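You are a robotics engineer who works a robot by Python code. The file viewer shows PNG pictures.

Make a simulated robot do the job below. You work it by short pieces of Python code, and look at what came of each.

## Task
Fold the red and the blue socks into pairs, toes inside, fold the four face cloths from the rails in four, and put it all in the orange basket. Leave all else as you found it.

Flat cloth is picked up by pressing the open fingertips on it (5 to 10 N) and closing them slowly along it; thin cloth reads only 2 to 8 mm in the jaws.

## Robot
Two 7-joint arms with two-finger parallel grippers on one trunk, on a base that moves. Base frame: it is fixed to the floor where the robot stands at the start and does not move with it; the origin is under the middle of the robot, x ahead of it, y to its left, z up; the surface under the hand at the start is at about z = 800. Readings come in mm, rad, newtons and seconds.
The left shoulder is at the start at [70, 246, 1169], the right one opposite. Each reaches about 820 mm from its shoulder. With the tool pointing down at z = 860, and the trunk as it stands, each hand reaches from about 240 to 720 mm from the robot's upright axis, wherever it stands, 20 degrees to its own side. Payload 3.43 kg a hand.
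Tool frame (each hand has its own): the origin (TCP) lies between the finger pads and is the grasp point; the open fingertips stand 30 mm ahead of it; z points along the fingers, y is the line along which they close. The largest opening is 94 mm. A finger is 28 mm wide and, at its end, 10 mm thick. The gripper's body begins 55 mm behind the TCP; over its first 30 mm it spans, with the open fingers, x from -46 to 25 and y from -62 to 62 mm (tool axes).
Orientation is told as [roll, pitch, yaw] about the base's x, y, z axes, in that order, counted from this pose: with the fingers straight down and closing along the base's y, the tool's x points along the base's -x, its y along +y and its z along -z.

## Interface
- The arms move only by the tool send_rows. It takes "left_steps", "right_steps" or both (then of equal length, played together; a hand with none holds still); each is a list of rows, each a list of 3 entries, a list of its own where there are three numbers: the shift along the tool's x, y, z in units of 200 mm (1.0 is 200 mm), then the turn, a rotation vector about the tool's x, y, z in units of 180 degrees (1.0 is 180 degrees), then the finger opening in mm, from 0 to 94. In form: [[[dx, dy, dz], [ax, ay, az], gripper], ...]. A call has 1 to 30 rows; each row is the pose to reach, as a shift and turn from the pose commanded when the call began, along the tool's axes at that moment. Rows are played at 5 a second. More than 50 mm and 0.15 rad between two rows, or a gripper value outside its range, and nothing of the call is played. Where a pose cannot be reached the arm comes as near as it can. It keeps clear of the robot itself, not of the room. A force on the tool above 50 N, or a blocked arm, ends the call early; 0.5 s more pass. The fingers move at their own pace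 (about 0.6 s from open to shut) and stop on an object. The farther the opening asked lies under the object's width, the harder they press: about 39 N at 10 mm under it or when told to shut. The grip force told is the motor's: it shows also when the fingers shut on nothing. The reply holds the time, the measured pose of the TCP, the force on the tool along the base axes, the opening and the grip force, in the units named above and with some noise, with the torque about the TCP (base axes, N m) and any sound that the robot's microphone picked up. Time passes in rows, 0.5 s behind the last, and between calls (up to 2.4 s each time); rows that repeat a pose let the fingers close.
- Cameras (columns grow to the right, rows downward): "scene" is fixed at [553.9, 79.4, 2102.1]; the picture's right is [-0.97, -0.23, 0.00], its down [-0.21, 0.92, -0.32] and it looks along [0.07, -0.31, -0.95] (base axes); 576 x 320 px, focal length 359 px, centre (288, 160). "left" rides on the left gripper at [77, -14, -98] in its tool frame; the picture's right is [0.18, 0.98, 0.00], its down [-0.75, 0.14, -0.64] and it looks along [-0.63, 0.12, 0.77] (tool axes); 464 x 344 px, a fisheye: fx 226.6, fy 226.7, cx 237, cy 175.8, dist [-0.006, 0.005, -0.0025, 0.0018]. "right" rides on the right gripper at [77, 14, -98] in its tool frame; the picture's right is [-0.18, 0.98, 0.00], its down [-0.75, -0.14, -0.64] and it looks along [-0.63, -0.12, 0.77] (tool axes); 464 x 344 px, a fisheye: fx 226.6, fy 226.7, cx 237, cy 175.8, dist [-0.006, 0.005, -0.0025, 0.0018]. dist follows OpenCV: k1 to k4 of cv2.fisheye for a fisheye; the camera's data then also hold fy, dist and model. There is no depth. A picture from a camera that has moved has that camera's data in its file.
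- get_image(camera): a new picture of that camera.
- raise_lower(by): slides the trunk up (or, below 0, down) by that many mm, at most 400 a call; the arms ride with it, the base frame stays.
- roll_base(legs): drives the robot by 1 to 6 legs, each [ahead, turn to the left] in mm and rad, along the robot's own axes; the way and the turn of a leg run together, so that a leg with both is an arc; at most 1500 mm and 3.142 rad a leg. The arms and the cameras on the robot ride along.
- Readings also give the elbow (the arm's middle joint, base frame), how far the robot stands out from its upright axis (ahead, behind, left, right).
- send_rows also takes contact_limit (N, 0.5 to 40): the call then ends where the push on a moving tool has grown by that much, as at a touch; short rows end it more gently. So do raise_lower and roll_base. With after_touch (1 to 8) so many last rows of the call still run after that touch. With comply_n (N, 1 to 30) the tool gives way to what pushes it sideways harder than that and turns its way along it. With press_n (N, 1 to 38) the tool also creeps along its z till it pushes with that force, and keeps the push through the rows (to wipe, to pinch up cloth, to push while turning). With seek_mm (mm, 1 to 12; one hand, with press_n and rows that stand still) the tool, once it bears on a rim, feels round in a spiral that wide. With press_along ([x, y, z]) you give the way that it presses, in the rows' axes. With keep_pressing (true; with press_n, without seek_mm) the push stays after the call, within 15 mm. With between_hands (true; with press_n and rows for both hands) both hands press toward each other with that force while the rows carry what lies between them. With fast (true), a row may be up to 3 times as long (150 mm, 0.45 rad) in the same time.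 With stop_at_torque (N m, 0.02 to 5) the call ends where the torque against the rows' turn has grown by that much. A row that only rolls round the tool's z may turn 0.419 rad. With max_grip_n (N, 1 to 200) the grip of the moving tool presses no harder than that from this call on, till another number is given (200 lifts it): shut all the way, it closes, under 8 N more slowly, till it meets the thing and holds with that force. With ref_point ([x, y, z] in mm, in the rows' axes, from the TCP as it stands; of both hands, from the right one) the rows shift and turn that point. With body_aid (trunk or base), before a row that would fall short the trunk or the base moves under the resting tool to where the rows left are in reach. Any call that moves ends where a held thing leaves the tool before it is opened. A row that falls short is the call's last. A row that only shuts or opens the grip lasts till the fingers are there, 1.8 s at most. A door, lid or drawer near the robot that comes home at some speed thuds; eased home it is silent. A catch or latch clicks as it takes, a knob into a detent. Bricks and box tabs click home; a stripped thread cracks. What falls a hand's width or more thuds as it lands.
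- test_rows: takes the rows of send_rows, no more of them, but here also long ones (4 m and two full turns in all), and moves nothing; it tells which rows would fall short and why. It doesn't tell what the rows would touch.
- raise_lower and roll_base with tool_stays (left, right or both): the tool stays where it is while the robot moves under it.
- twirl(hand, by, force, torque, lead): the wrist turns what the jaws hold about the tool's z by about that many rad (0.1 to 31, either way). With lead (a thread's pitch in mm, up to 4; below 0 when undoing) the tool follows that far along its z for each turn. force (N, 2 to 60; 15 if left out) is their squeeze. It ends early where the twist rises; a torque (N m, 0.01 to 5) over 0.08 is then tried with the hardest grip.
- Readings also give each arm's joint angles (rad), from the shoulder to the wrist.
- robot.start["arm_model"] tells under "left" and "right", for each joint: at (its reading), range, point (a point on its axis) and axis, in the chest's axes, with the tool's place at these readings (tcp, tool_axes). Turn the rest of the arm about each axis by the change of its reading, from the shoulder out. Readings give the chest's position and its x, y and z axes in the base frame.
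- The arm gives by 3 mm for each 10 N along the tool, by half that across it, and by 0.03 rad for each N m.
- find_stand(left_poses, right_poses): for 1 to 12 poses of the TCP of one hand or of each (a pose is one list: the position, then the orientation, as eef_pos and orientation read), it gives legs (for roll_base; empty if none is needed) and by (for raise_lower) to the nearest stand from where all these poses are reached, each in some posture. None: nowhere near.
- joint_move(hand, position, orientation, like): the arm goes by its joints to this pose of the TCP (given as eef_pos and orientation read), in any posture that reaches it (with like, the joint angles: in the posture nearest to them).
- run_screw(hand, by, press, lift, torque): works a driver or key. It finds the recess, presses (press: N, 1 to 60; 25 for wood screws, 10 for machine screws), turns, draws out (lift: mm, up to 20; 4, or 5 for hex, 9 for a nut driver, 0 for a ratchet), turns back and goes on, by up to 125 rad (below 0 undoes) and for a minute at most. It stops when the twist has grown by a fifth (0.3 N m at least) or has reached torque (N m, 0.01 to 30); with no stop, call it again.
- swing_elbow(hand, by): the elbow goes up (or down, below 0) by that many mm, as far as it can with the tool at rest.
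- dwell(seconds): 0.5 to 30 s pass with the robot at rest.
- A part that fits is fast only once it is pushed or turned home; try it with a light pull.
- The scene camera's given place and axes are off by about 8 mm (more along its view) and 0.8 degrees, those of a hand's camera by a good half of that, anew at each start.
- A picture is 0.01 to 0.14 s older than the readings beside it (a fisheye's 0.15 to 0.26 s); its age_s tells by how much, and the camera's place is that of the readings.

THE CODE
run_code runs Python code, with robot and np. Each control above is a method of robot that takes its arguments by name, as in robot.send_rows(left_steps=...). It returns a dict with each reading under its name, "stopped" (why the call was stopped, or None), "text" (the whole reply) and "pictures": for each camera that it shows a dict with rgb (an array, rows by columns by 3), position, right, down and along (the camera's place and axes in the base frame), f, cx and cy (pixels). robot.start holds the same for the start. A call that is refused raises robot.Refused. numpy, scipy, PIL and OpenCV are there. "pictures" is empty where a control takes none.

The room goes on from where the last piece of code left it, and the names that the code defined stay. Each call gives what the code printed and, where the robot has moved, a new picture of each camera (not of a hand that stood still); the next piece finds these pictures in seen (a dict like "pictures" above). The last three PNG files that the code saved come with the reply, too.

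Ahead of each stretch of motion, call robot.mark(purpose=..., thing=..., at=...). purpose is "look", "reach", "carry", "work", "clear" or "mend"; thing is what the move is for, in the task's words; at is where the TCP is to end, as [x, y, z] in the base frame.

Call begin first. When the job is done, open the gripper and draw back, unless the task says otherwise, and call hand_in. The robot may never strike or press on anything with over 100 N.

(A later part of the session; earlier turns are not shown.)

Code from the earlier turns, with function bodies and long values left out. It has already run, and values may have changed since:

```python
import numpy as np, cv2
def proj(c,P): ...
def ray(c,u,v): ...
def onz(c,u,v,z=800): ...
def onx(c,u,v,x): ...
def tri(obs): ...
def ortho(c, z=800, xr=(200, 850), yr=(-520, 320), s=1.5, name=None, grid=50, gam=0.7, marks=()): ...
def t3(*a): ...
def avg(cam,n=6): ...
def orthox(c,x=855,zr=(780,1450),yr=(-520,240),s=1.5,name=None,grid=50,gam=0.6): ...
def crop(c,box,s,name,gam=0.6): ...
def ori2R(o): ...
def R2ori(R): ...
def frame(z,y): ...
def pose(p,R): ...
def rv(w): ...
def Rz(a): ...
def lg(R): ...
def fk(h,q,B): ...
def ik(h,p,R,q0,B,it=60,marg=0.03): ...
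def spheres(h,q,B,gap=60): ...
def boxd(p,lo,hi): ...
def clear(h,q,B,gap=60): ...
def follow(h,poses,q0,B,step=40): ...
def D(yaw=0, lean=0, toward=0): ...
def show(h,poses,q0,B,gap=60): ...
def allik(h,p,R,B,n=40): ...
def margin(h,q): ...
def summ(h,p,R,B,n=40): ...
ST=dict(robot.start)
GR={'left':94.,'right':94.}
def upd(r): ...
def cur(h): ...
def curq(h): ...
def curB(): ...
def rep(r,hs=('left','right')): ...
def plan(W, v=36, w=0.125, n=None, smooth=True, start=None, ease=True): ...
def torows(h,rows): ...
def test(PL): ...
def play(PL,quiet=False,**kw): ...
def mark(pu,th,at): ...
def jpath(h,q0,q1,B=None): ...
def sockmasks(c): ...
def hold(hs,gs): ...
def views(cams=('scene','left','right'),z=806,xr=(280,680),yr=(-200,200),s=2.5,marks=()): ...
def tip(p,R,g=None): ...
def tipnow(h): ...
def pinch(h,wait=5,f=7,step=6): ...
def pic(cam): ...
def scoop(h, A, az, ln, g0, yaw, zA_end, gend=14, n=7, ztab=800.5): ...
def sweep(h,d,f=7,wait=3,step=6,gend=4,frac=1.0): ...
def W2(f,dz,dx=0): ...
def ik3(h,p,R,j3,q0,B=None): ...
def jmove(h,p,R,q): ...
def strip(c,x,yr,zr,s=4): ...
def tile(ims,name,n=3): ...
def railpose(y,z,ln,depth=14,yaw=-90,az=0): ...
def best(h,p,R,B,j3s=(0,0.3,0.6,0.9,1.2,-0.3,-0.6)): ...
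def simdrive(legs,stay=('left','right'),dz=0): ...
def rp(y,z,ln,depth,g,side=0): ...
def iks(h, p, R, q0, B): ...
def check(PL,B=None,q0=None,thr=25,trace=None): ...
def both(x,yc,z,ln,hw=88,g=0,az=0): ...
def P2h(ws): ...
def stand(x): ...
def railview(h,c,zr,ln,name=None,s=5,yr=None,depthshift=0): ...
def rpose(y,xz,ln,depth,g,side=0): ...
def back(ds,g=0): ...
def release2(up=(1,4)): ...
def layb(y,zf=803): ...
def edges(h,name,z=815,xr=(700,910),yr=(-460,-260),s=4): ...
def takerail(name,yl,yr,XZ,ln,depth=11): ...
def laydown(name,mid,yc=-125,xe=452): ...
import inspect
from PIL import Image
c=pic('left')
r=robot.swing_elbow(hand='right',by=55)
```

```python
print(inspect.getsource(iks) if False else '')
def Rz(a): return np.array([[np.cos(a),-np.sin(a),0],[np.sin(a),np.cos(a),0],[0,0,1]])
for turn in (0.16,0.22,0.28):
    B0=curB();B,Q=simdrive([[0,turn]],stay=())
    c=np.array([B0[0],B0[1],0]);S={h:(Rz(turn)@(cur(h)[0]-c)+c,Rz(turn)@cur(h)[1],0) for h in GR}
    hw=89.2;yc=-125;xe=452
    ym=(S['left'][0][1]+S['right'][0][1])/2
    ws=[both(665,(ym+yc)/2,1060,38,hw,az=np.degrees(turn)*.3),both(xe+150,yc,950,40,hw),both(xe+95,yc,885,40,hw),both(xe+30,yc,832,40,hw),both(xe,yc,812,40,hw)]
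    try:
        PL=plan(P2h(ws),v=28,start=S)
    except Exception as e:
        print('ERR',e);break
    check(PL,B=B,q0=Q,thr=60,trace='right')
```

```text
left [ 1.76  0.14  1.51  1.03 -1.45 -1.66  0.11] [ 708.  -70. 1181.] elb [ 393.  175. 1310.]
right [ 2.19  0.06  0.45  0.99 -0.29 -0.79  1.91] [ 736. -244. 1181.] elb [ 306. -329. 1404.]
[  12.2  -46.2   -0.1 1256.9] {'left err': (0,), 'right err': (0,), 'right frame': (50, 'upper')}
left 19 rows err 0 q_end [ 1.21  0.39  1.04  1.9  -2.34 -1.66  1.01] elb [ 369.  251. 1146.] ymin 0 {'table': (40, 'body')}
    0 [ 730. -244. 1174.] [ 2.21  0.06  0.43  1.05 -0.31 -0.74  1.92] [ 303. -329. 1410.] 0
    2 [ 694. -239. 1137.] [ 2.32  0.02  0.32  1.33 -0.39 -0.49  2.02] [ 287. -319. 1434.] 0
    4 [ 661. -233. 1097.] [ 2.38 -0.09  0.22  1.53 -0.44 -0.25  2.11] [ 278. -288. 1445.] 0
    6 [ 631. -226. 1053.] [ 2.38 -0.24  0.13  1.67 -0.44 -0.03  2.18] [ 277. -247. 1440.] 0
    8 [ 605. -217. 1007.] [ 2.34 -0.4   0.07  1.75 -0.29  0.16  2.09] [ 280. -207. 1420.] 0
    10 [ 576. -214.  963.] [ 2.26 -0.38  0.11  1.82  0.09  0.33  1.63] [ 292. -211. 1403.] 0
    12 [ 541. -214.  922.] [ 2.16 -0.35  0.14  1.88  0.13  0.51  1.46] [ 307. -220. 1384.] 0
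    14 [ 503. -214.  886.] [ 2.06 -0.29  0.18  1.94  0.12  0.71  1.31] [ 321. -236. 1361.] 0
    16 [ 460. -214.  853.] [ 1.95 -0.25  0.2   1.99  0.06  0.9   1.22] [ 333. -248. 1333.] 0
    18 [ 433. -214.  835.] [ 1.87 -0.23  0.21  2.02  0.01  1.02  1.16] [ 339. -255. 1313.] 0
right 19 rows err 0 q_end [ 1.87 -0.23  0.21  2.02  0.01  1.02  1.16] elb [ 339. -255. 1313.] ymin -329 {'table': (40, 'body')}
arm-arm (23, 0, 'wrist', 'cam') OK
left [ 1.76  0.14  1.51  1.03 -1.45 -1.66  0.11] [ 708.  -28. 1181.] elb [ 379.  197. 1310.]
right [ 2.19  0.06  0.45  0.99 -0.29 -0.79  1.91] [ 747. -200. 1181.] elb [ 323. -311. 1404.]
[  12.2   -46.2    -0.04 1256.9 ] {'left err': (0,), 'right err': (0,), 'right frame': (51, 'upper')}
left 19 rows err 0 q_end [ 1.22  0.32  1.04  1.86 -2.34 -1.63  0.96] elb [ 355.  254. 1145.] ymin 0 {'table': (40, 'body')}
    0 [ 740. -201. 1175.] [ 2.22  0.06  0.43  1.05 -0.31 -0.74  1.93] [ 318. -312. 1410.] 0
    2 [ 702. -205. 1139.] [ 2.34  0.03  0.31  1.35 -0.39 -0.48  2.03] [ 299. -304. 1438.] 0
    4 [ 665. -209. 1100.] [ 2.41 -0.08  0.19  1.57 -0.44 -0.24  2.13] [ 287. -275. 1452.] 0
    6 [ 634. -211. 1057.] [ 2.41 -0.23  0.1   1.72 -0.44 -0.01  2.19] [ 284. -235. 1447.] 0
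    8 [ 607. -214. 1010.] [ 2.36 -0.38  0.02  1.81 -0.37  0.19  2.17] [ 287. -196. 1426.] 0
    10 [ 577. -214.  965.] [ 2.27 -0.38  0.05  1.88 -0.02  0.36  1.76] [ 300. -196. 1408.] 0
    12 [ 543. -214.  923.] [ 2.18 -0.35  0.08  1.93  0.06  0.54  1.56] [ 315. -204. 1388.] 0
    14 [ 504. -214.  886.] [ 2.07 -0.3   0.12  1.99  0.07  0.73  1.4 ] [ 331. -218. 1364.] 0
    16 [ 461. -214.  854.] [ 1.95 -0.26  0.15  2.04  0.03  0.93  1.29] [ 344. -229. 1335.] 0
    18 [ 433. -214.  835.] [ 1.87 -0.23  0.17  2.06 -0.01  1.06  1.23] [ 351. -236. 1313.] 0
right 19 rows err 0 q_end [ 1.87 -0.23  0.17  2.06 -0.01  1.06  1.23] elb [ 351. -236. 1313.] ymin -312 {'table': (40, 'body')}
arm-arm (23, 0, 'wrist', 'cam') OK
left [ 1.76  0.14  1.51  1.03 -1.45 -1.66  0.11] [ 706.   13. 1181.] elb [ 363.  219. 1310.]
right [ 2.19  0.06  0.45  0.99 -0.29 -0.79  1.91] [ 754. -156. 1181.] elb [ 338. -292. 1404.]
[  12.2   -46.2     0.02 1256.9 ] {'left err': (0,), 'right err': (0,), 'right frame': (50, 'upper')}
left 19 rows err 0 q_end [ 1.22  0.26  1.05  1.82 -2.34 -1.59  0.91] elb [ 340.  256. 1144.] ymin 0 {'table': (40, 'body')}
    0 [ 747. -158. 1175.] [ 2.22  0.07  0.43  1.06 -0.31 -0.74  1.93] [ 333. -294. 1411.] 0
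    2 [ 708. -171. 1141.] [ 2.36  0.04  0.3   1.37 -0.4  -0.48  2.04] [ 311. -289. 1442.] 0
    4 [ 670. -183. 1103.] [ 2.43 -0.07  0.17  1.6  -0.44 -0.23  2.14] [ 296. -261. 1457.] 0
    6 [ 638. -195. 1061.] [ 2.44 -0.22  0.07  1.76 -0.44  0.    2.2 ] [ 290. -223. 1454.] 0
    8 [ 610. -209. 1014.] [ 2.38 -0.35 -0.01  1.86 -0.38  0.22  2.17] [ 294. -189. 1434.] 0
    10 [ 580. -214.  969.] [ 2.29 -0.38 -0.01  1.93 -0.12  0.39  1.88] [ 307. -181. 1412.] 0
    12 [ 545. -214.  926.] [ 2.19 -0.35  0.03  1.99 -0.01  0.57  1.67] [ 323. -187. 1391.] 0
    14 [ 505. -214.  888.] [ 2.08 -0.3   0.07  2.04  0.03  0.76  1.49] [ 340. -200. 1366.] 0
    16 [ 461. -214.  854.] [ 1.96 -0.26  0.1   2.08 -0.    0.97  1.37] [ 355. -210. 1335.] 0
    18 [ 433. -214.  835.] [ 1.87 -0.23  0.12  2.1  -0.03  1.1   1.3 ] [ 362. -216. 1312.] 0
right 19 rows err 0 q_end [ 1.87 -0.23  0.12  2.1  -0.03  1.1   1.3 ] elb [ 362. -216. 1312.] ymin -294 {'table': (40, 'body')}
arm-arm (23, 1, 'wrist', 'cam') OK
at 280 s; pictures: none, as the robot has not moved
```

```python
def fulltest(PL):
    r=robot.test_rows(**{h+'_steps':torows(h,rows) for h,rows in PL.items()})
    print({k:v for k,v in r.items() if k!='pictures'})
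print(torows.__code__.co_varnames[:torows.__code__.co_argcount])
hw=89.2
def lay(mid,yc,xe): return [both(m[0],m[1],m[2],m[3],hw) for m in mid]+[both(xe+150,yc,950,40,hw),both(xe+95,yc,885,40,hw),both(xe+30,yc,832,40,hw),both(xe,yc,812,40,hw)]
PL=plan(P2h(lay([(650,-175,1060,38)],-125,452)),v=28);fulltest(PL);check(PL,trace='right')
PL=plan(P2h(lay([(668,-220,1080,42)],-195,490)),v=28);fulltest(PL);check(PL,trace='right')
```

```text
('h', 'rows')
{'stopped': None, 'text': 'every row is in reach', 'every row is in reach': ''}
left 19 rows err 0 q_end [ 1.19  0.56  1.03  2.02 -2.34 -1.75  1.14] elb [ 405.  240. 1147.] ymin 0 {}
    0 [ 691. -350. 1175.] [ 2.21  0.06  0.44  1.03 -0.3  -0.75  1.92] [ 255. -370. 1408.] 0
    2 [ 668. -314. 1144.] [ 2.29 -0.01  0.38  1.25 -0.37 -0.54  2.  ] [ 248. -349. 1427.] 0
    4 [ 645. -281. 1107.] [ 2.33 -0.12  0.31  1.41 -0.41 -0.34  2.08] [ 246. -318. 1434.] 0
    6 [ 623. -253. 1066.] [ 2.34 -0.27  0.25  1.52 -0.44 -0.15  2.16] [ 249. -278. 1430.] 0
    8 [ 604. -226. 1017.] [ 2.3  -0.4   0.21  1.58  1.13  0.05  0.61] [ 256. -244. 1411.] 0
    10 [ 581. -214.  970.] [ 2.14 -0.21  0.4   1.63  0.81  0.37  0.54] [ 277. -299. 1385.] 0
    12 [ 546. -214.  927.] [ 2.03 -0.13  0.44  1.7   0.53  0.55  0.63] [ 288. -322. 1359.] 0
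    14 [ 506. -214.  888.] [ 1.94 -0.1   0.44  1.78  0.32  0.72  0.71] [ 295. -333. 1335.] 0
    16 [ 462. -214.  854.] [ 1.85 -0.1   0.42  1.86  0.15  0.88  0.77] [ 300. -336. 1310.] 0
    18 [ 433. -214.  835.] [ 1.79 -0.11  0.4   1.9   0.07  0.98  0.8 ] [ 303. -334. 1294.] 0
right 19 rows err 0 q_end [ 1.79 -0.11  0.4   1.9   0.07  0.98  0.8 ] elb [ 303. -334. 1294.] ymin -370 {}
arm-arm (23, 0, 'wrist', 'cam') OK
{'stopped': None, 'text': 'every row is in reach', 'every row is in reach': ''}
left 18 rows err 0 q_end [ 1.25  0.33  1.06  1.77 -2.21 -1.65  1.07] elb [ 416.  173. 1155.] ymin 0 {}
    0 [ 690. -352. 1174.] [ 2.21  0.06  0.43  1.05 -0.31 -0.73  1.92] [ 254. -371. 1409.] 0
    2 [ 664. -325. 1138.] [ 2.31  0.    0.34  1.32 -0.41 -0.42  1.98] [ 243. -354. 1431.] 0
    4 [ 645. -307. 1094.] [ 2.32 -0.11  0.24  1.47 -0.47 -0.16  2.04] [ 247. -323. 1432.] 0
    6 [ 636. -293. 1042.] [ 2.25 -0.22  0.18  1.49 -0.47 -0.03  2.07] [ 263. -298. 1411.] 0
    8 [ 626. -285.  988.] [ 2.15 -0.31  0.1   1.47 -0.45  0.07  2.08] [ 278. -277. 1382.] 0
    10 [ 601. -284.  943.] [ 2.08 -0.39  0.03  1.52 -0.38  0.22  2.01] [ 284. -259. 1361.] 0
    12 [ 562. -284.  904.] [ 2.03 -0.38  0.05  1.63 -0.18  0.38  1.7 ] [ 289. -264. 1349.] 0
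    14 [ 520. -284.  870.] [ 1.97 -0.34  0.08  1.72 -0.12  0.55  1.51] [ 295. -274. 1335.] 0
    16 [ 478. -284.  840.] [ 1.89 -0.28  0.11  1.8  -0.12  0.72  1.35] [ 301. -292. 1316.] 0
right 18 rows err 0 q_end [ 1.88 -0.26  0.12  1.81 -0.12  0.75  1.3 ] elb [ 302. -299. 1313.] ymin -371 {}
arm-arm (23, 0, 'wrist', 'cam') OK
at 280 s; pictures: scene
```

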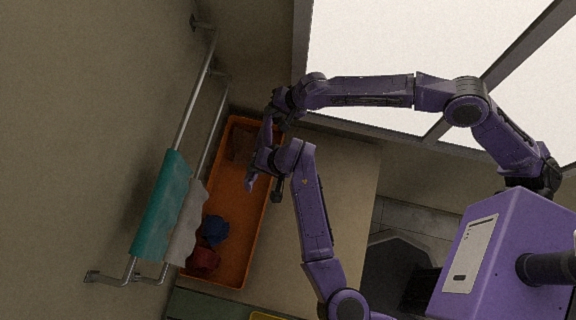

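```python
def simpath(h,rows,q,B):
    out=[];
    for p,R,g in rows:
        q2,e=iks(h,p,R,q,B);el=fk(h,q2,B)[2][3];c=clear(h,q2,B,g)
        out.append((np.abs(q2-q).max(),e,el[1],min(c['wallR'][0],c['frame'][0]),q2));q=q2
    return 'jump %.2f err %.0f elbY %.0f wall %.0f j2min %.2f'%(max(o[0] for o in out),max(o[1] for o in out),min(o[2] for o in out),min(o[3] for o in out),min(o[4][1] for o in out)),out
def both2(x,yc,z,ln,hw,az=0,tw=0,g=0):
    u=np.array([-np.sin(np.radians(az)),np.cos(np.radians(az)),0]);c=np.array([x,yc,z],float)
    return tip(c+u*hw,D(-90+az,ln,az),g),tip(c-u*hw,D(-90+az+tw*.5,ln,az+tw),g)
B0=curB()
for turn,yc,az in ((0,-125,0),(0.12,-70,0),(0.16,-50,0),(0.16,-50,5),(0.22,-25,0),(0.22,-25,8)):
  for tw in (0,12,22):
    B=list(B0);B[2]+=turn;Q={h:curq(h) for h in GR}
    c=np.array([B0[0],B0[1],0]);S={h:(Rz(turn)@(cur(h)[0]-c)+c,Rz(turn)@cur(h)[1],0) for h in GR}
    xe=462;ym=(S['left'][0][1]+S['right'][0][1])/2
    ws=[both2(665,(ym+yc)/2,1060,38,hw,az=(np.degrees(turn)+az)*.5,tw=tw*.7),both2(xe+150,yc,950,40,hw,az,tw),both2(xe+95,yc,885,40,hw,az,tw*.6),both2(xe+30,yc,832,40,hw,az,tw*.2),both2(xe,yc,812,40,hw,az)]
    PL=plan(P2h(ws),v=28,start=S)
    s,o=simpath('right',PL['right'],Q['right'],B)
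    res=[]
    for j3 in (1.05,1.5):
        q,e=ik3('right',S['right'][0],S['right'][1],j3,[1.97,0.298,1.047,0.99,-0.976,-1.045,2.238],B)
        res.append(simpath('right',PL['right'],q,B)[0])
    print('hd %.2f yc %d az %d tw %d |'%(B[2],yc,az,tw),s,'|',res)
```

```text
hd -0.26 yc -125 az 0 tw 0 | jump 2.16 err 5 elbY -371 wall 43 j2min -0.40 | ['jump 0.36 err 0 elbY -460 wall -46 j2min 0.21', 'jump 0.19 err 0 elbY -470 wall -56 j2min 0.38']
hd -0.26 yc -125 az 0 tw 12 | jump 0.22 err 0 elbY -372 wall 42 j2min -0.39 | ['jump 0.27 err 0 elbY -480 wall -66 j2min 0.25', 'jump 0.18 err 0 elbY -480 wall -66 j2min 0.38']
hd -0.26 yc -125 az 0 tw 22 | jump 0.19 err 0 elbY -382 wall 32 j2min -0.37 | ['jump 0.23 err 0 elbY -491 wall -77 j2min 0.30', 'jump 0.19 err 0 elbY -491 wall -77 j2min 0.38']
hd -0.14 yc -70 az 0 tw 0 | jump 2.01 err 17 elbY -420 wall -6 j2min -0.40 | ['jump 2.01 err 17 elbY -420 wall -6 j2min -0.40', 'jump 0.35 err 4 elbY -451 wall -37 j2min 0.36']
hd -0.14 yc -70 az 0 tw 12 | jump 0.29 err 0 elbY -341 wall 73 j2min -0.40 | ['jump 0.36 err 4 elbY -455 wall -41 j2min 0.32', 'jump 0.22 err 4 elbY -463 wall -49 j2min 0.39']
hd -0.14 yc -70 az 0 tw 22 | jump 0.20 err 0 elbY -348 wall 66 j2min -0.37 | ['jump 0.26 err 4 elbY -469 wall -55 j2min 0.32', 'jump 0.22 err 4 elbY -471 wall -57 j2min 0.39']
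hd -0.10 yc -50 az 0 tw 0 | jump 2.47 err 0 elbY -328 wall 86 j2min -0.40 | ['jump 0.87 err 12 elbY -444 wall -30 j2min 0.28', 'jump 0.29 err 12 elbY -444 wall -30 j2min 0.32']
hd -0.10 yc -50 az 0 tw 12 | jump 0.26 err 0 elbY -330 wall 84 j2min -0.40 | ['jump 0.50 err 12 elbY -448 wall -34 j2min 0.32', 'jump 0.24 err 12 elbY -455 wall -41 j2min 0.39']
hd -0.10 yc -50 az 0 tw 22 | jump 0.25 err 0 elbY -336 wall 78 j2min -0.38 | ['jump 0.26 err 12 elbY -459 wall -45 j2min 0.32', 'jump 0.24 err 12 elbY -463 wall -49 j2min 0.39']
hd -0.10 yc -50 az 5 tw 0 | jump 1.18 err 0 elbY -329 wall 85 j2min -0.40 | ['jump 0.47 err 0 elbY -440 wall -26 j2min 0.30', 'jump 0.23 err 0 elbY -444 wall -30 j2min 0.39']
hd -0.10 yc -50 az 5 tw 12 | jump 0.27 err 0 elbY -331 wall 83 j2min -0.39 | ['jump 0.36 err 0 elbY -450 wall -36 j2min 0.32', 'jump 0.19 err 0 elbY -455 wall -41 j2min 0.39']
hd -0.10 yc -50 az 5 tw 22 | jump 0.18 err 0 elbY -342 wall 72 j2min -0.36 | ['jump 0.25 err 0 elbY -462 wall -48 j2min 0.32', 'jump 0.21 err 0 elbY -462 wall -48 j2min 0.39']
hd -0.04 yc -25 az 0 tw 0 | jump 2.46 err 4 elbY -310 wall 104 j2min -0.40 | ['jump 2.46 err 4 elbY -385 wall 29 j2min -0.40', 'jump 0.54 err 24 elbY -428 wall -14 j2min 0.26']
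hd -0.04 yc -25 az 0 tw 12 | jump 0.41 err 0 elbY -312 wall 102 j2min -0.40 | ['jump 0.58 err 24 elbY -440 wall -26 j2min 0.32', 'jump 0.27 err 24 elbY -441 wall -27 j2min 0.38']
hd -0.04 yc -25 az 0 tw 22 | jump 0.24 err 0 elbY -318 wall 96 j2min -0.38 | ['jump 0.42 err 24 elbY -447 wall -33 j2min 0.32', 'jump 0.22 err 24 elbY -450 wall -36 j2min 0.39']
hd -0.04 yc -25 az 8 tw 0 | jump 0.80 err 0 elbY -311 wall 103 j2min -0.40 | ['jump 0.45 err 0 elbY -428 wall -14 j2min 0.32', 'jump 0.23 err 0 elbY -430 wall -16 j2min 0.39']
hd -0.04 yc -25 az 8 tw 12 | jump 0.21 err 0 elbY -314 wall 100 j2min -0.38 | ['jump 0.35 err 0 elbY -440 wall -26 j2min 0.32', 'jump 0.19 err 0 elbY -442 wall -28 j2min 0.39']
hd -0.04 yc -25 az 8 tw 22 | jump 0.18 err 0 elbY -327 wall 87 j2min -0.36 | ['jump 0.25 err 0 elbY -452 wall -38 j2min 0.32', 'jump 0.21 err 0 elbY -452 wall -38 j2min 0.39']
at 280 s; pictures: none, as the robot has not moved
```

```python
B=curB()
def cand(yc1,yc2,yc3,yc4,yc5,tw,xe=452):
    return [both2(668,yc1,1080,39,hw,0,tw*.7),both2(xe+165,yc2,960,40,hw,0,tw),both2(xe+105,yc3,887,40,hw,0,tw*.7),both2(xe+35,yc4,833,40,hw,0,tw*.25),both2(xe,yc5,812,40,hw)]
for a in [(-220,-195,-195,-195,-195,0),(-220,-170,-150,-130,-125,12),(-220,-170,-150,-130,-125,20),(-205,-150,-135,-127,-125,24)]:
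    PL=plan(P2h(cand(*a)),v=28)
    s,o=simpath('right',PL['right'],curq('right'),B)
    print(a,s)
    for i in range(0,len(o),1):
        if abs(o[i][4][5])<0.45 or i==len(o)-1: print('    ',i,o[i][4],round(o[i][2]))
```

```text
(-220, -195, -195, -195, -195, 0) jump 0.17 err 0 elbY -371 wall 43 j2min -0.39
     3 [ 2.3  -0.04  0.31  1.38 -0.43 -0.35  2.01] -342
     4 [ 2.31 -0.09  0.27  1.45 -0.45 -0.24  2.04] -329
     5 [ 2.3  -0.15  0.23  1.5  -0.47 -0.14  2.06] -314
     6 [ 2.27 -0.22  0.19  1.53 -0.47 -0.04  2.08] -297
     7 [ 2.24 -0.28  0.14  1.56 -0.46  0.05  2.08] -281
     8 [ 2.21 -0.34  0.1   1.6  -0.44  0.15  2.07] -266
     9 [ 2.18 -0.39  0.06  1.63 -0.39  0.23  2.02] -256
     10 [ 2.14 -0.38  0.07  1.67 -0.26  0.31  1.84] -258
     11 [ 2.11 -0.37  0.07  1.72 -0.19  0.4   1.71] -261
     17 [ 1.88 -0.24  0.14  1.94 -0.16  0.89  1.25] -304
(-220, -170, -150, -130, -125, 12) jump 0.18 err 0 elbY -375 wall 39 j2min -0.37
     3 [ 2.27  0.07  0.4   1.36 -0.42 -0.39  1.87] -374
     4 [ 2.27  0.06  0.38  1.43 -0.45 -0.28  1.87] -370
     5 [ 2.26  0.02  0.35  1.48 -0.47 -0.19  1.88] -360
     6 [ 2.24 -0.03  0.32  1.51 -0.49 -0.1   1.88] -349
     7 [ 2.21 -0.08  0.29  1.54 -0.5  -0.01  1.88] -337
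     8 [ 2.18 -0.13  0.25  1.57 -0.5   0.08  1.88] -325
     9 [ 2.16 -0.18  0.22  1.6  -0.49  0.16  1.88] -310
     10 [ 2.14 -0.26  0.17  1.64 -0.45  0.26  1.87] -289
     11 [ 2.12 -0.33  0.15  1.68 -0.38  0.34  1.82] -273
     12 [ 2.1  -0.37  0.14  1.72 -0.29  0.42  1.73] -261
     18 [ 1.86 -0.27  0.31  1.9   0.08  0.92  1.02] -289
(-220, -170, -150, -130, -125, 20) jump 0.16 err 0 elbY -395 wall 19 j2min -0.35
     3 [ 2.23  0.14  0.45  1.34 -0.41 -0.42  1.78] -392
     4 [ 2.22  0.15  0.45  1.41 -0.45 -0.33  1.76] -395
     5 [ 2.21  0.13  0.43  1.45 -0.47 -0.24  1.75] -390
     6 [ 2.18  0.1   0.41  1.49 -0.49 -0.16  1.75] -385
     7 [ 2.15  0.08  0.39  1.52 -0.51 -0.08  1.74] -379
     8 [ 2.12  0.05  0.37  1.54 -0.53  0.    1.72] -373
     9 [ 2.1   0.01  0.34  1.57 -0.54  0.09  1.72] -363
     10 [ 2.1  -0.08  0.27  1.62 -0.51  0.2   1.72] -340
     11 [ 2.09 -0.17  0.22  1.67 -0.47  0.31  1.72] -316
     12 [ 2.07 -0.25  0.18  1.71 -0.4   0.41  1.69] -296
     18 [ 1.86 -0.29  0.3   1.9   0.08  0.91  1.04] -285
(-205, -150, -135, -127, -125, 24) jump 0.15 err 0 elbY -396 wall 18 j2min -0.34
     3 [ 2.23  0.14  0.48  1.32 -0.4  -0.45  1.78] -391
     4 [ 2.21  0.15  0.49  1.39 -0.43 -0.36  1.74] -396
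     5 [ 2.2   0.14  0.47  1.43 -0.45 -0.28  1.73] -392
     6 [ 2.17  0.11  0.46  1.47 -0.48 -0.2   1.72] -387
     7 [ 2.14  0.09  0.44  1.5  -0.5  -0.13  1.71] -382
     8 [ 2.11  0.07  0.43  1.52 -0.52 -0.05  1.7 ] -378
     9 [ 2.08  0.05  0.41  1.55 -0.54  0.03  1.68] -374
     10 [ 2.08 -0.04  0.34  1.59 -0.52  0.15  1.69] -350
     11 [ 2.08 -0.14  0.27  1.64 -0.48  0.26  1.69] -325
     12 [ 2.07 -0.22  0.22  1.69 -0.42  0.37  1.68] -302
     18 [ 1.86 -0.29  0.3   1.9   0.08  0.91  1.04] -285
at 280 s; pictures: none, as the robot has not moved
```

```python
ws=cand(-205,-148,-134,-127,-125,17)
PL=plan(P2h(ws),v=28)
s,o=simpath('right',PL['right'],curq('right'),B);print(s,[ (i,x[4][1],x[4][4],x[4][5]) for i,x in enumerate(o) if abs(x[4][5])<.12])
qe=check(PL,thr=40);t=test(PL)
if 'every' in t and qe['ok']:
    mark('carry','purple face cloth',ws[-1][0][0]);r=play(PL)
    print(r['text'])
```

```text
jump 0.17 err 0 elbY -376 wall 38 j2min -0.36 [(7, np.float64(-0.03763324554295941), np.float64(-0.4929988228402778), np.float64(-0.05890952845302942)), (8, np.float64(-0.08061169298629077), np.float64(-0.5031310216996476), np.float64(0.026013410216814598)), (9, np.float64(-0.1198593152575554), np.float64(-0.5109837635178187), np.float64(0.11124996044344752))]
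left 19 rows err 0 q_end [ 1.21  0.55  1.01  2.02 -2.34 -1.75  1.15] elb [ 407.  238. 1150.] ymin 0 {}
right 19 rows err 0 q_end [ 1.86 -0.28  0.31  1.9   0.08  0.92  1.03] elb [ 302. -287. 1308.] ymin -376 {'frame': (38, 'upper')}
arm-arm (24, 0, 'wrist', 'cam') OK
test: every row is in reach
t 284.0 stopped None B [  12.2   -46.7    -0.26 1256.  ]
  left [432.8, -36.5, 834.5] [0.696, 0.002, -1.571] F [0.4, 0.1, 0.1] gap 8.1 gf 10.6 q [1.194, 0.56, 1.033, 2.018, -2.34, -1.752, 1.136] elb [405.0, 240.0, 1146.0]
  right [431.9, -215.3, 835.9] [0.696, -0.002, -1.566] F [-1.6, -1.4, -0.1] gap 8.1 gf 10.2 q [1.854, -0.237, 0.328, 1.906, 0.075, 0.927, 0.972] elb [302.0, -299.0, 1307.0]
  > left joints allow a turn about the tool's z of: [4.363, -2.618]
  > right joints allow a turn about the tool's z of: [4.538, -0.349]
  > stops so far: 2
time: 284.0
left_eef_pos: [432.8, -36.5, 834.5]
left_orientation: [0.696, 0.002, -1.571]
left_contact_force: [0.4, 0.1, 0.1]
left_wrist_torque: [0.02, 0.03, 0.03]
left_finger_gap: 8.1
left_grasp_force: 10.6
left_joint angles: [1.194, 0.56, 1.033, 2.018, -2.34, -1.752, 1.136]
left_elbow: [405.0, 240.0, 1146.0]
right_eef_pos: [431.9, -215.3, 835.9]
right_orientation: [0.696, -0.002, -1.566]
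right_contact_force: [-1.6, -1.4, -0.1]
right_wrist_torque: [0.11, -0.16, 0.02]
right_finger_gap: 8.1
right_grasp_force: 10.2
right_joint angles: [1.854, -0.237, 0.328, 1.906, 0.075, 0.927, 0.972]
right_elbow: [302.0, -299.0, 1307.0]
left joints allow a turn about the tool's z of: [4.363, -2.618]
right joints allow a turn about the tool's z of: [4.538, -0.349]
trunk travel left (down, up): [-837.0, 3.0]
robot x, y, heading: [13.4, -42.1, -0.259]
stands out: [480.0, 270.0, 450.0, 310.0]
chest position: [12.2, -46.7, 1256.0]
chest axes: [[0.9658, -0.2594, -0.0002], [0.2594, 0.9658, 0.0], [0.0002, -0.0001, 1.0]]
stops so far: 2
at 284 s; pictures: scene, right, left
```

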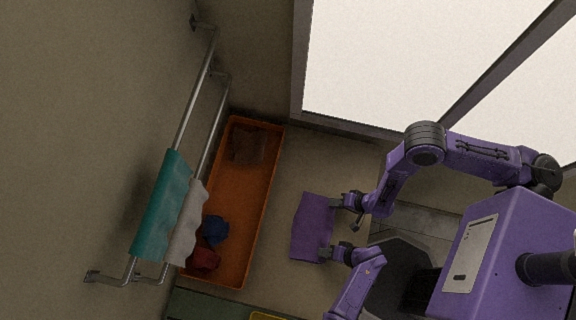

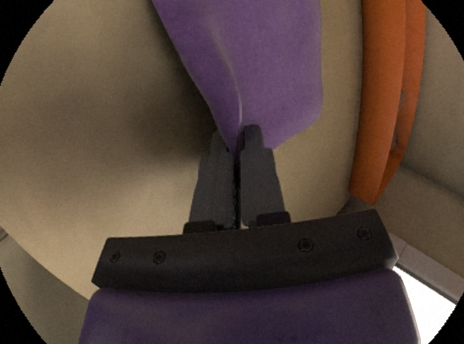

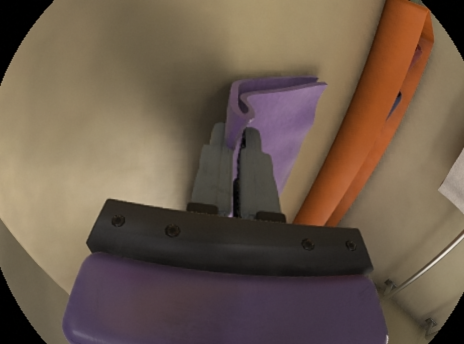

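```python
def relplan(park,lw):
    P1=release2()
    S={h:P1[h][-1] for h in GR}
    tp={h:S[h][0]+30*S[h][1][:,2] for h in GR}
    W={'left':[tip(tp['left']+[-38,0,14],S['left'][1],24)]+lw,'right':[tip(tp['right']+[-38,0,14],S['right'][1],24)]+park}
    P2=plan(W,v=34,start=S)
    return {h:P1[h]+P2[h] for h in GR}
park=[tip((430,-310,895),D(-65,25,-10),28),tip((480,-380,940),D(-35,10,-20),30)]
lw=[tip((430,-75,890),D(-55,22,10),32),tip((480,-190,880),D(-5,6,90),38)]
PL=relplan(park,lw)
s,o=simpath('right',PL['right'],curq('right'),curB());print(s)
for i,x in enumerate(o): print(i,x[4],round(x[2]))
print(simpath('left',PL['left'],curq('left'),curB())[0])
qe=check(PL,thr=40);t=test(PL)
```

```text
jump 0.14 err 0 elbY -327 wall 25 j2min -0.22
0 [ 1.85 -0.22  0.34  1.91  0.08  0.93  0.95] -303
1 [ 1.86 -0.21  0.34  1.92  0.08  0.93  0.94] -305
2 [ 1.87 -0.21  0.35  1.97  0.06  0.98  0.94] -306
3 [ 1.91 -0.21  0.36  2.07  0.03  1.05  0.95] -305
4 [ 1.98 -0.2   0.37  2.1   0.1   0.94  0.89] -305
5 [ 2.06 -0.19  0.35  2.12  0.15  0.82  0.84] -309
6 [ 2.14 -0.17  0.31  2.14  0.18  0.68  0.79] -313
7 [ 2.21 -0.16  0.27  2.14  0.22  0.54  0.75] -313
8 [ 2.26 -0.18  0.22  2.12  0.25  0.4   0.72] -308
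9 [ 2.3  -0.19  0.18  2.1   0.26  0.29  0.69] -304
10 [ 2.32 -0.18  0.15  2.08  0.24  0.18  0.67] -308
11 [ 2.34 -0.16  0.13  2.04  0.22  0.08  0.65] -312
12 [ 2.35 -0.15  0.1   2.    0.2  -0.02  0.63] -316
13 [ 2.35 -0.14  0.08  1.95  0.19 -0.12  0.61] -319
14 [ 2.34 -0.13  0.07  1.9   0.17 -0.22  0.59] -322
15 [ 2.33 -0.13  0.06  1.84  0.15 -0.32  0.58] -324
16 [ 2.32 -0.12  0.05  1.78  0.14 -0.4   0.56] -326
17 [ 2.31 -0.12  0.05  1.76  0.14 -0.43  0.56] -327
jump 0.13 err 0 elbY 111 wall 206 j2min 0.13
left 18 rows err 0 q_end [ 1.19  0.13  1.61  1.29 -1.34 -1.89  1.95] elb [ 407.  111. 1148.] ymin 0 {}
right 18 rows err 0 q_end [ 2.31 -0.12  0.05  1.76  0.14 -0.43  0.56] elb [ 250. -327. 1428.] ymin -327 {'frame': (25, 'body')}
arm-arm (24, 4, 'wrist', 'cam') OK
test: every row is in reach
at 284 s; pictures: scene
```

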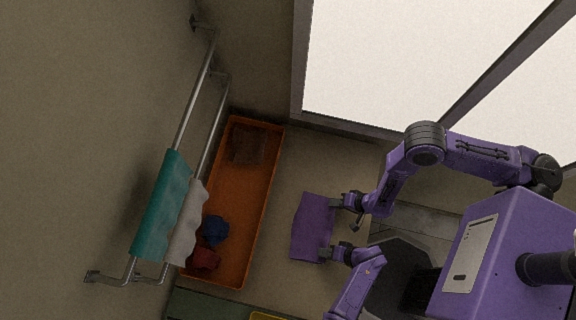

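```python
mark('clear','purple face cloth',PL['left'][-1][0]);r=play(PL)
c=pic('left');ortho(c,z=806,xr=(360,660),yr=(-300,60),s=3,name='o.png',grid=20,gam=0.7)
```

```text
t 288.1 stopped None B [  12.    -46.4    -0.26 1257.6 ]
  left [479.7, -192.6, 910.0] [0.105, 0.007, -0.092] F [0.3, 0.0, 0.9] gap 37.2 gf 0.1 q [1.19, 0.133, 1.6, 1.288, -1.342, -1.881, 1.946] elb [407.0, 111.0, 1151.0]
  right [474.2, -378.3, 969.2] [0.045, -0.168, -0.62] F [-0.2, -0.1, -0.8] gap 28.2 gf 0.1 q [2.307, -0.152, 0.028, 1.763, 0.223, -0.428, 0.494] elb [251.0, -320.0, 1428.0]
  > left joints allow a turn about the tool's z of: [4.887, -1.047]
  > right joints allow a turn about the tool's z of: [1.222, -4.712]
  > stops so far: 2
at 288 s; pictures: scene, right, left, o.png
```

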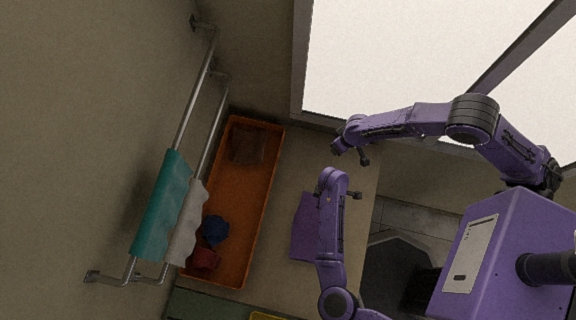

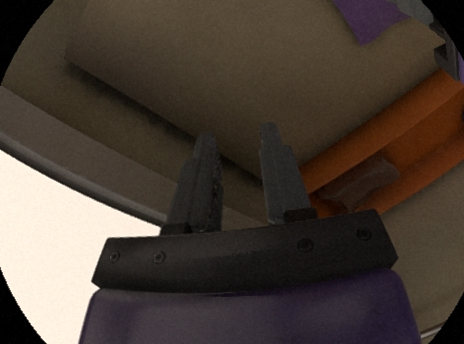

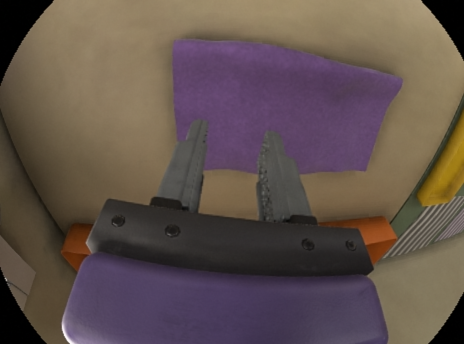

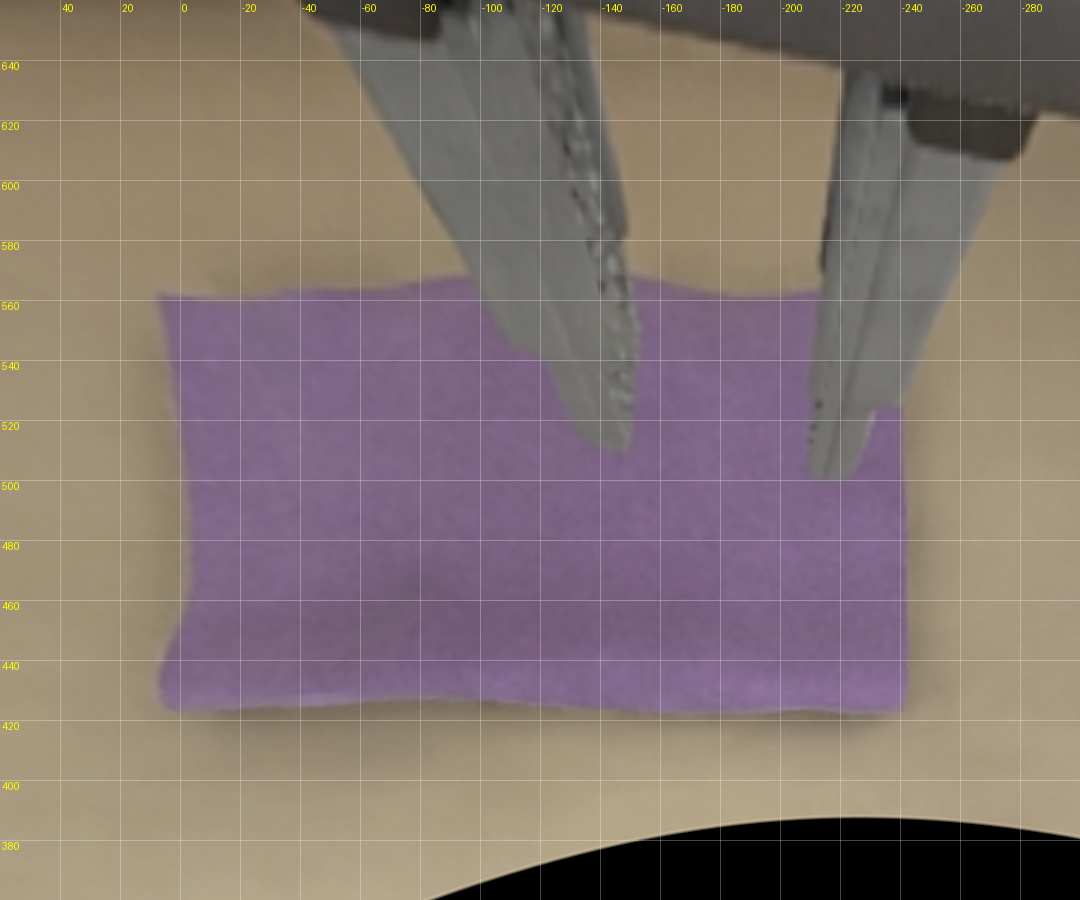

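```python
R=D(0,9,90)
PL=plan({'left':[tip((492,-222,838),R,37),tip((494,-226,808),R,37)]},v=22)
qe=check(PL);t=test(PL)
if 'every' in t and qe['ok']:
    mark('reach','purple face cloth',PL['left'][-1][0]);r=play(PL,quiet=True)
    if not r['stopped']:
        r=sweep('left',(0,1,0),wait=5)
crop(pic('left'),(130,60,330,210),5,'c.png')
```

```text
left 6 rows err 0 q_end [ 1.1  -0.18  1.56  0.73 -1.48 -1.72  1.77] elb [ 363.   30. 1130.] ymin 0 {}
arm-arm (1, 4, 'fore', 'body') OK
test: every row is in reach
touch [ 494.65 -225.56  804.05] [0.4, -1.4, 5.4]
t 293.0 stopped None B [  11.3   -47.     -0.26 1257.  ]
  left [494.1, -215.0, 834.7] [0.152, -0.003, 0.003] F [-0.7, -2.1, 6.0] gap 11.2 gf 39.0 q [1.108, -0.096, 1.531, 0.853, -1.457, -1.71, 1.812] elb [375.0, 52.0, 1129.0]
  > left joints allow a turn about the tool's z of: [4.712, -1.222]
  > stops so far: 2
tip [ 494.18 -210.46  805.05]
at 293 s; pictures: scene, left, c.png
```

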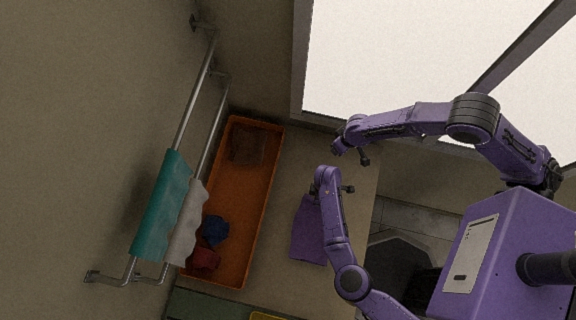

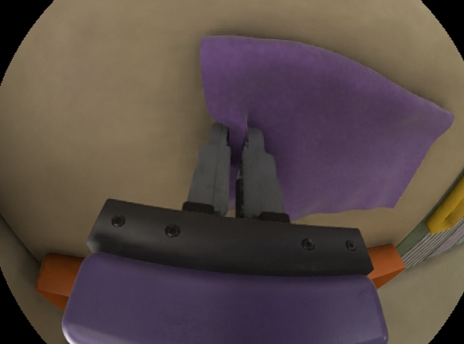

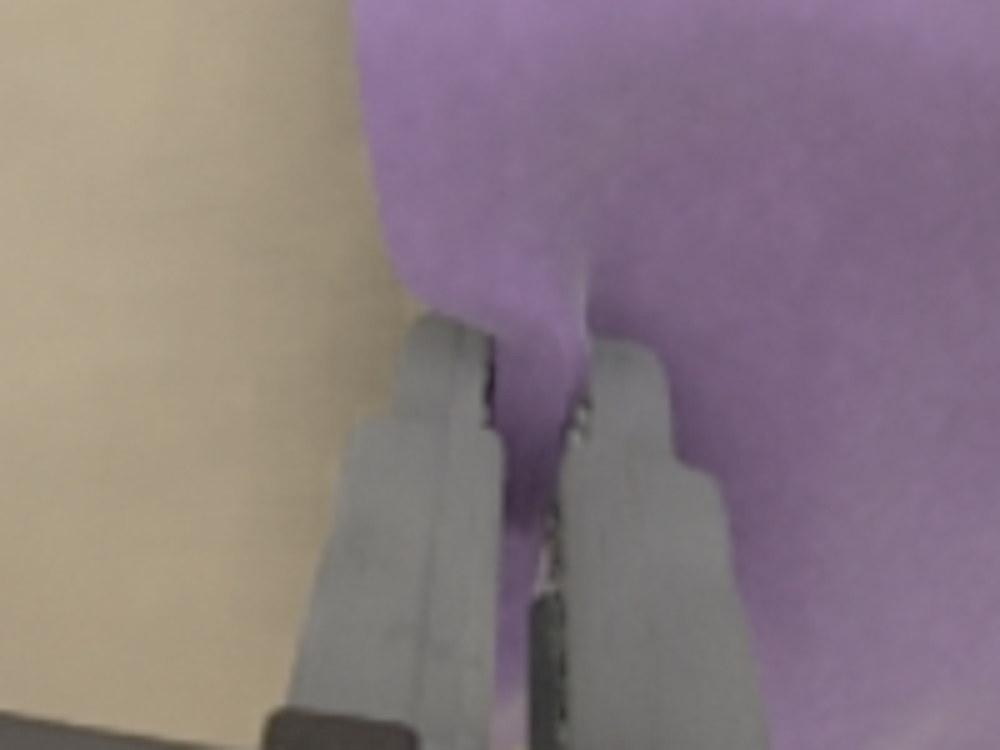

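```python
def foldarc(x,y0,y1):
    # y0: where the tips hold, y1: where they end
    f=lambda u:y0+(y1-y0)*u
    return [tip((x,f(.17),860),D(0,0,-90),0),tip((x,f(.44),886),D(0,18,-90),0),tip((x,f(.73),872),D(0,38,-90),0),tip((x,f(.94),838),D(0,48,-90),0),tip((x,y1,824),D(0,50,-90),0)]
ws=foldarc(494,-210,-12)
PL=plan({'left':ws},v=22)
qe=check(PL,thr=30);t=test(PL)
if 'every' in t and qe['ok']:
    mark('work','purple face cloth',ws[-1][0]);r=play(PL)
c=pic('left');ortho(c,z=812,xr=(380,620),yr=(-200,60),s=3.5,name='o.png',grid=20,gam=0.7)
crop(c,(60,0,400,230),3,'c.png')
ortho(avg('scene',6),z=812,xr=(380,620),yr=(-200,60),s=3.5,name='o2.png',grid=20,gam=0.6)
```

```text
left 15 rows err 0 q_end [ 0.52  1.05  2.01  1.7  -1.01 -0.7   0.45] elb [ 294.  379. 1119.] ymin 0 {}
arm-arm (24, 0, 'fore', 'body') OK
test: every row is in reach
t 296.6 stopped None B [  12.1   -46.8    -0.26 1257.1 ]
  left [493.9, 12.8, 841.1] [-0.869, -0.002, 0.004] F [0.1, 0.9, -2.5] gap 11.2 gf 39.1 q [0.515, 1.058, 2.002, 1.705, -1.012, -0.691, 0.442] elb [295.0, 380.0, 1119.0]
  > left joints allow a turn about the tool's z of: [3.491, -4.014]
  > stops so far: 2
at 297 s; pictures: scene, left, o.png, c.png, o2.png
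```

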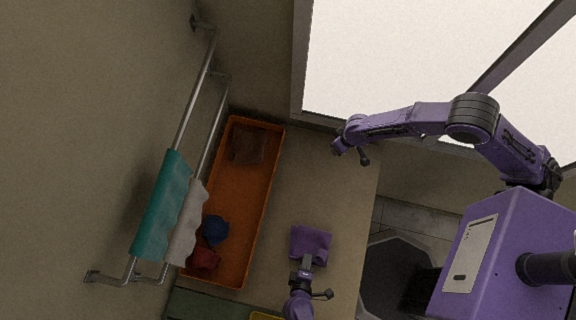

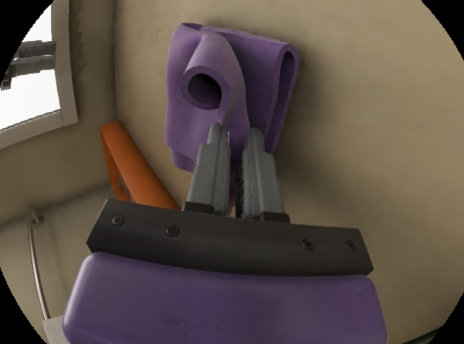

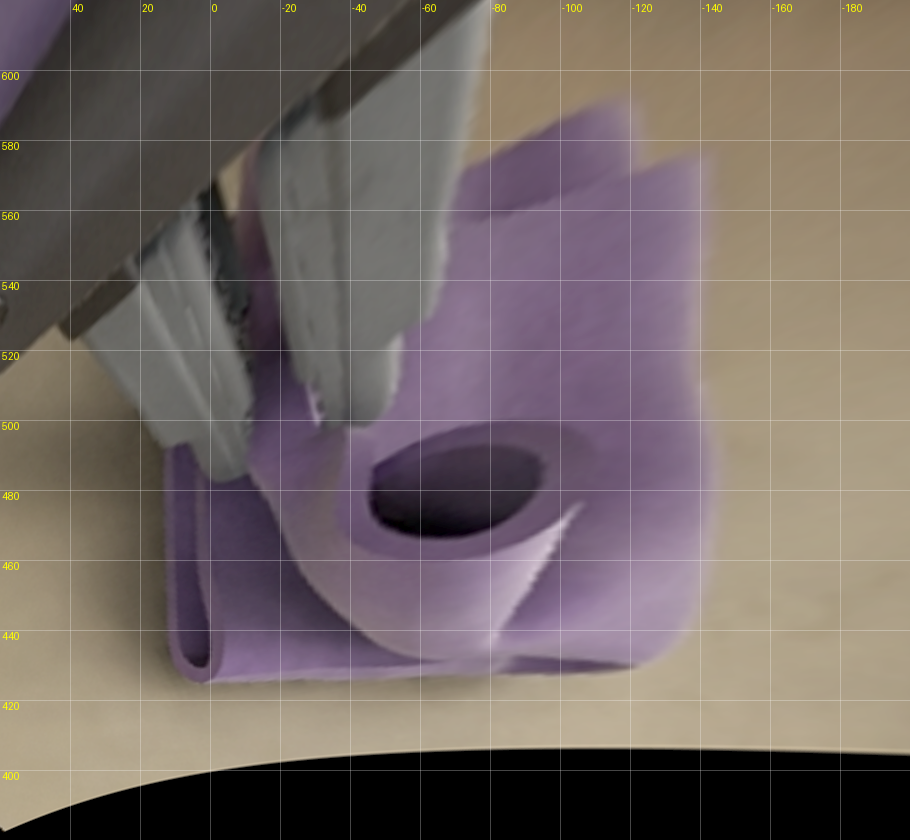

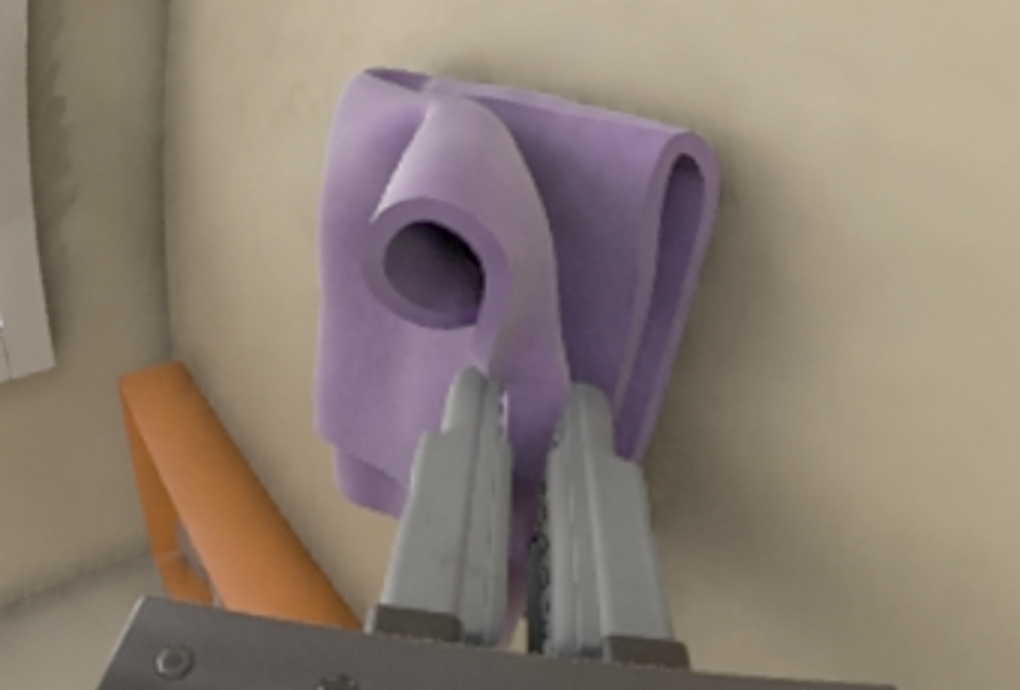

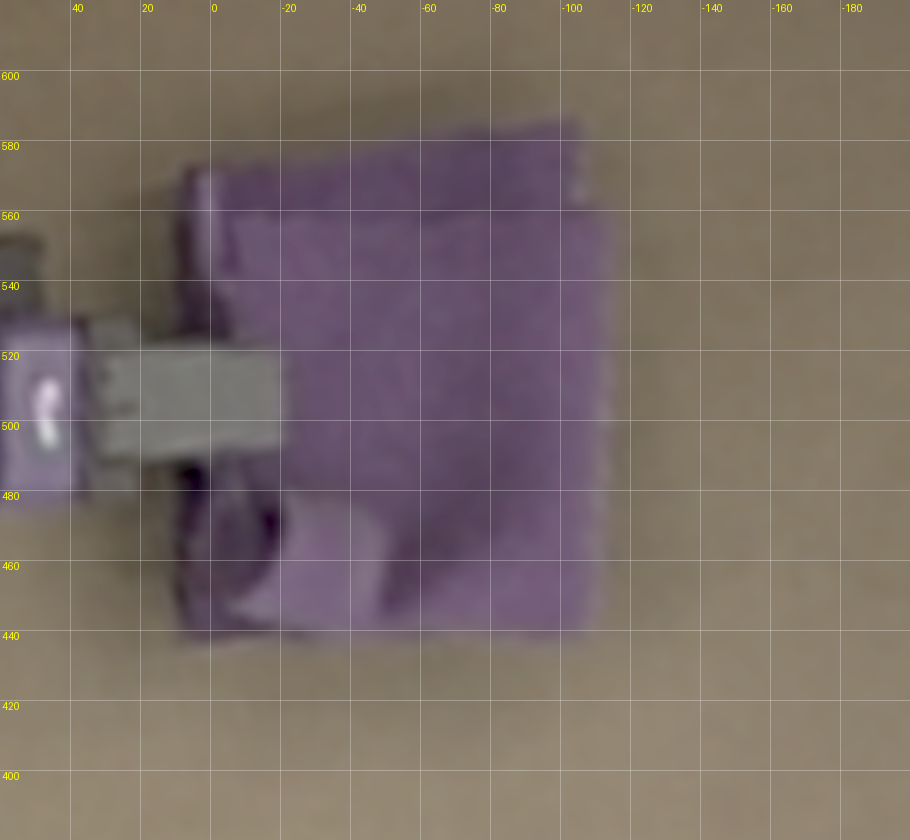

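```python
p=tipnow('left');R=cur('left')[1]
P1=[tip(p+[0,0,2],R,20),tip(p+[0,2,5],R,27)]
W=[tip(p+[0,22,5],R,28),tip(p+[0,42,14],R,30),tip((492,15,885),D(0,25,-90),45)]
PL={'left':P1+plan({'left':W},v=20,start={'left':P1[-1]})['left']}
qe=check(PL,thr=30);t=test(PL)
if 'every' in t and qe['ok']:
    mark('clear','purple face cloth',W[-1][0]);r=play(PL)
c=pic('left');ortho(c,z=815,xr=(380,620),yr=(-200,60),s=3.5,name='o.png',grid=20,gam=0.7)
crop(c,(60,0,400,230),3,'c.png')
ortho(avg('scene',6),z=812,xr=(380,620),yr=(-200,60),s=3.5,name='o2.png',grid=20,gam=0.6)
```

```text
left 10 rows err 0 q_end [ 0.85  1.14  1.87  1.98 -1.44 -1.15  1.32] elb [ 321.  385. 1166.] ymin 0 {}
arm-arm (300, 9, 'body', 'cam') OK
test: every row is in reach
t 299.2 stopped None B [  12.    -46.3    -0.26 1256.5 ]
  left [492.2, 27.4, 911.9] [-0.438, 0.0, -0.004] F [0.9, 1.2, -1.2] gap 44.3 gf 0.1 q [0.85, 1.136, 1.874, 1.976, -1.436, -1.148, 1.316] elb [321.0, 385.0, 1166.0]
  > left joints allow a turn about the tool's z of: [4.189, -1.571]
  > stops so far: 2
at 299 s; pictures: scene, left, o.png, c.png, o2.png
```

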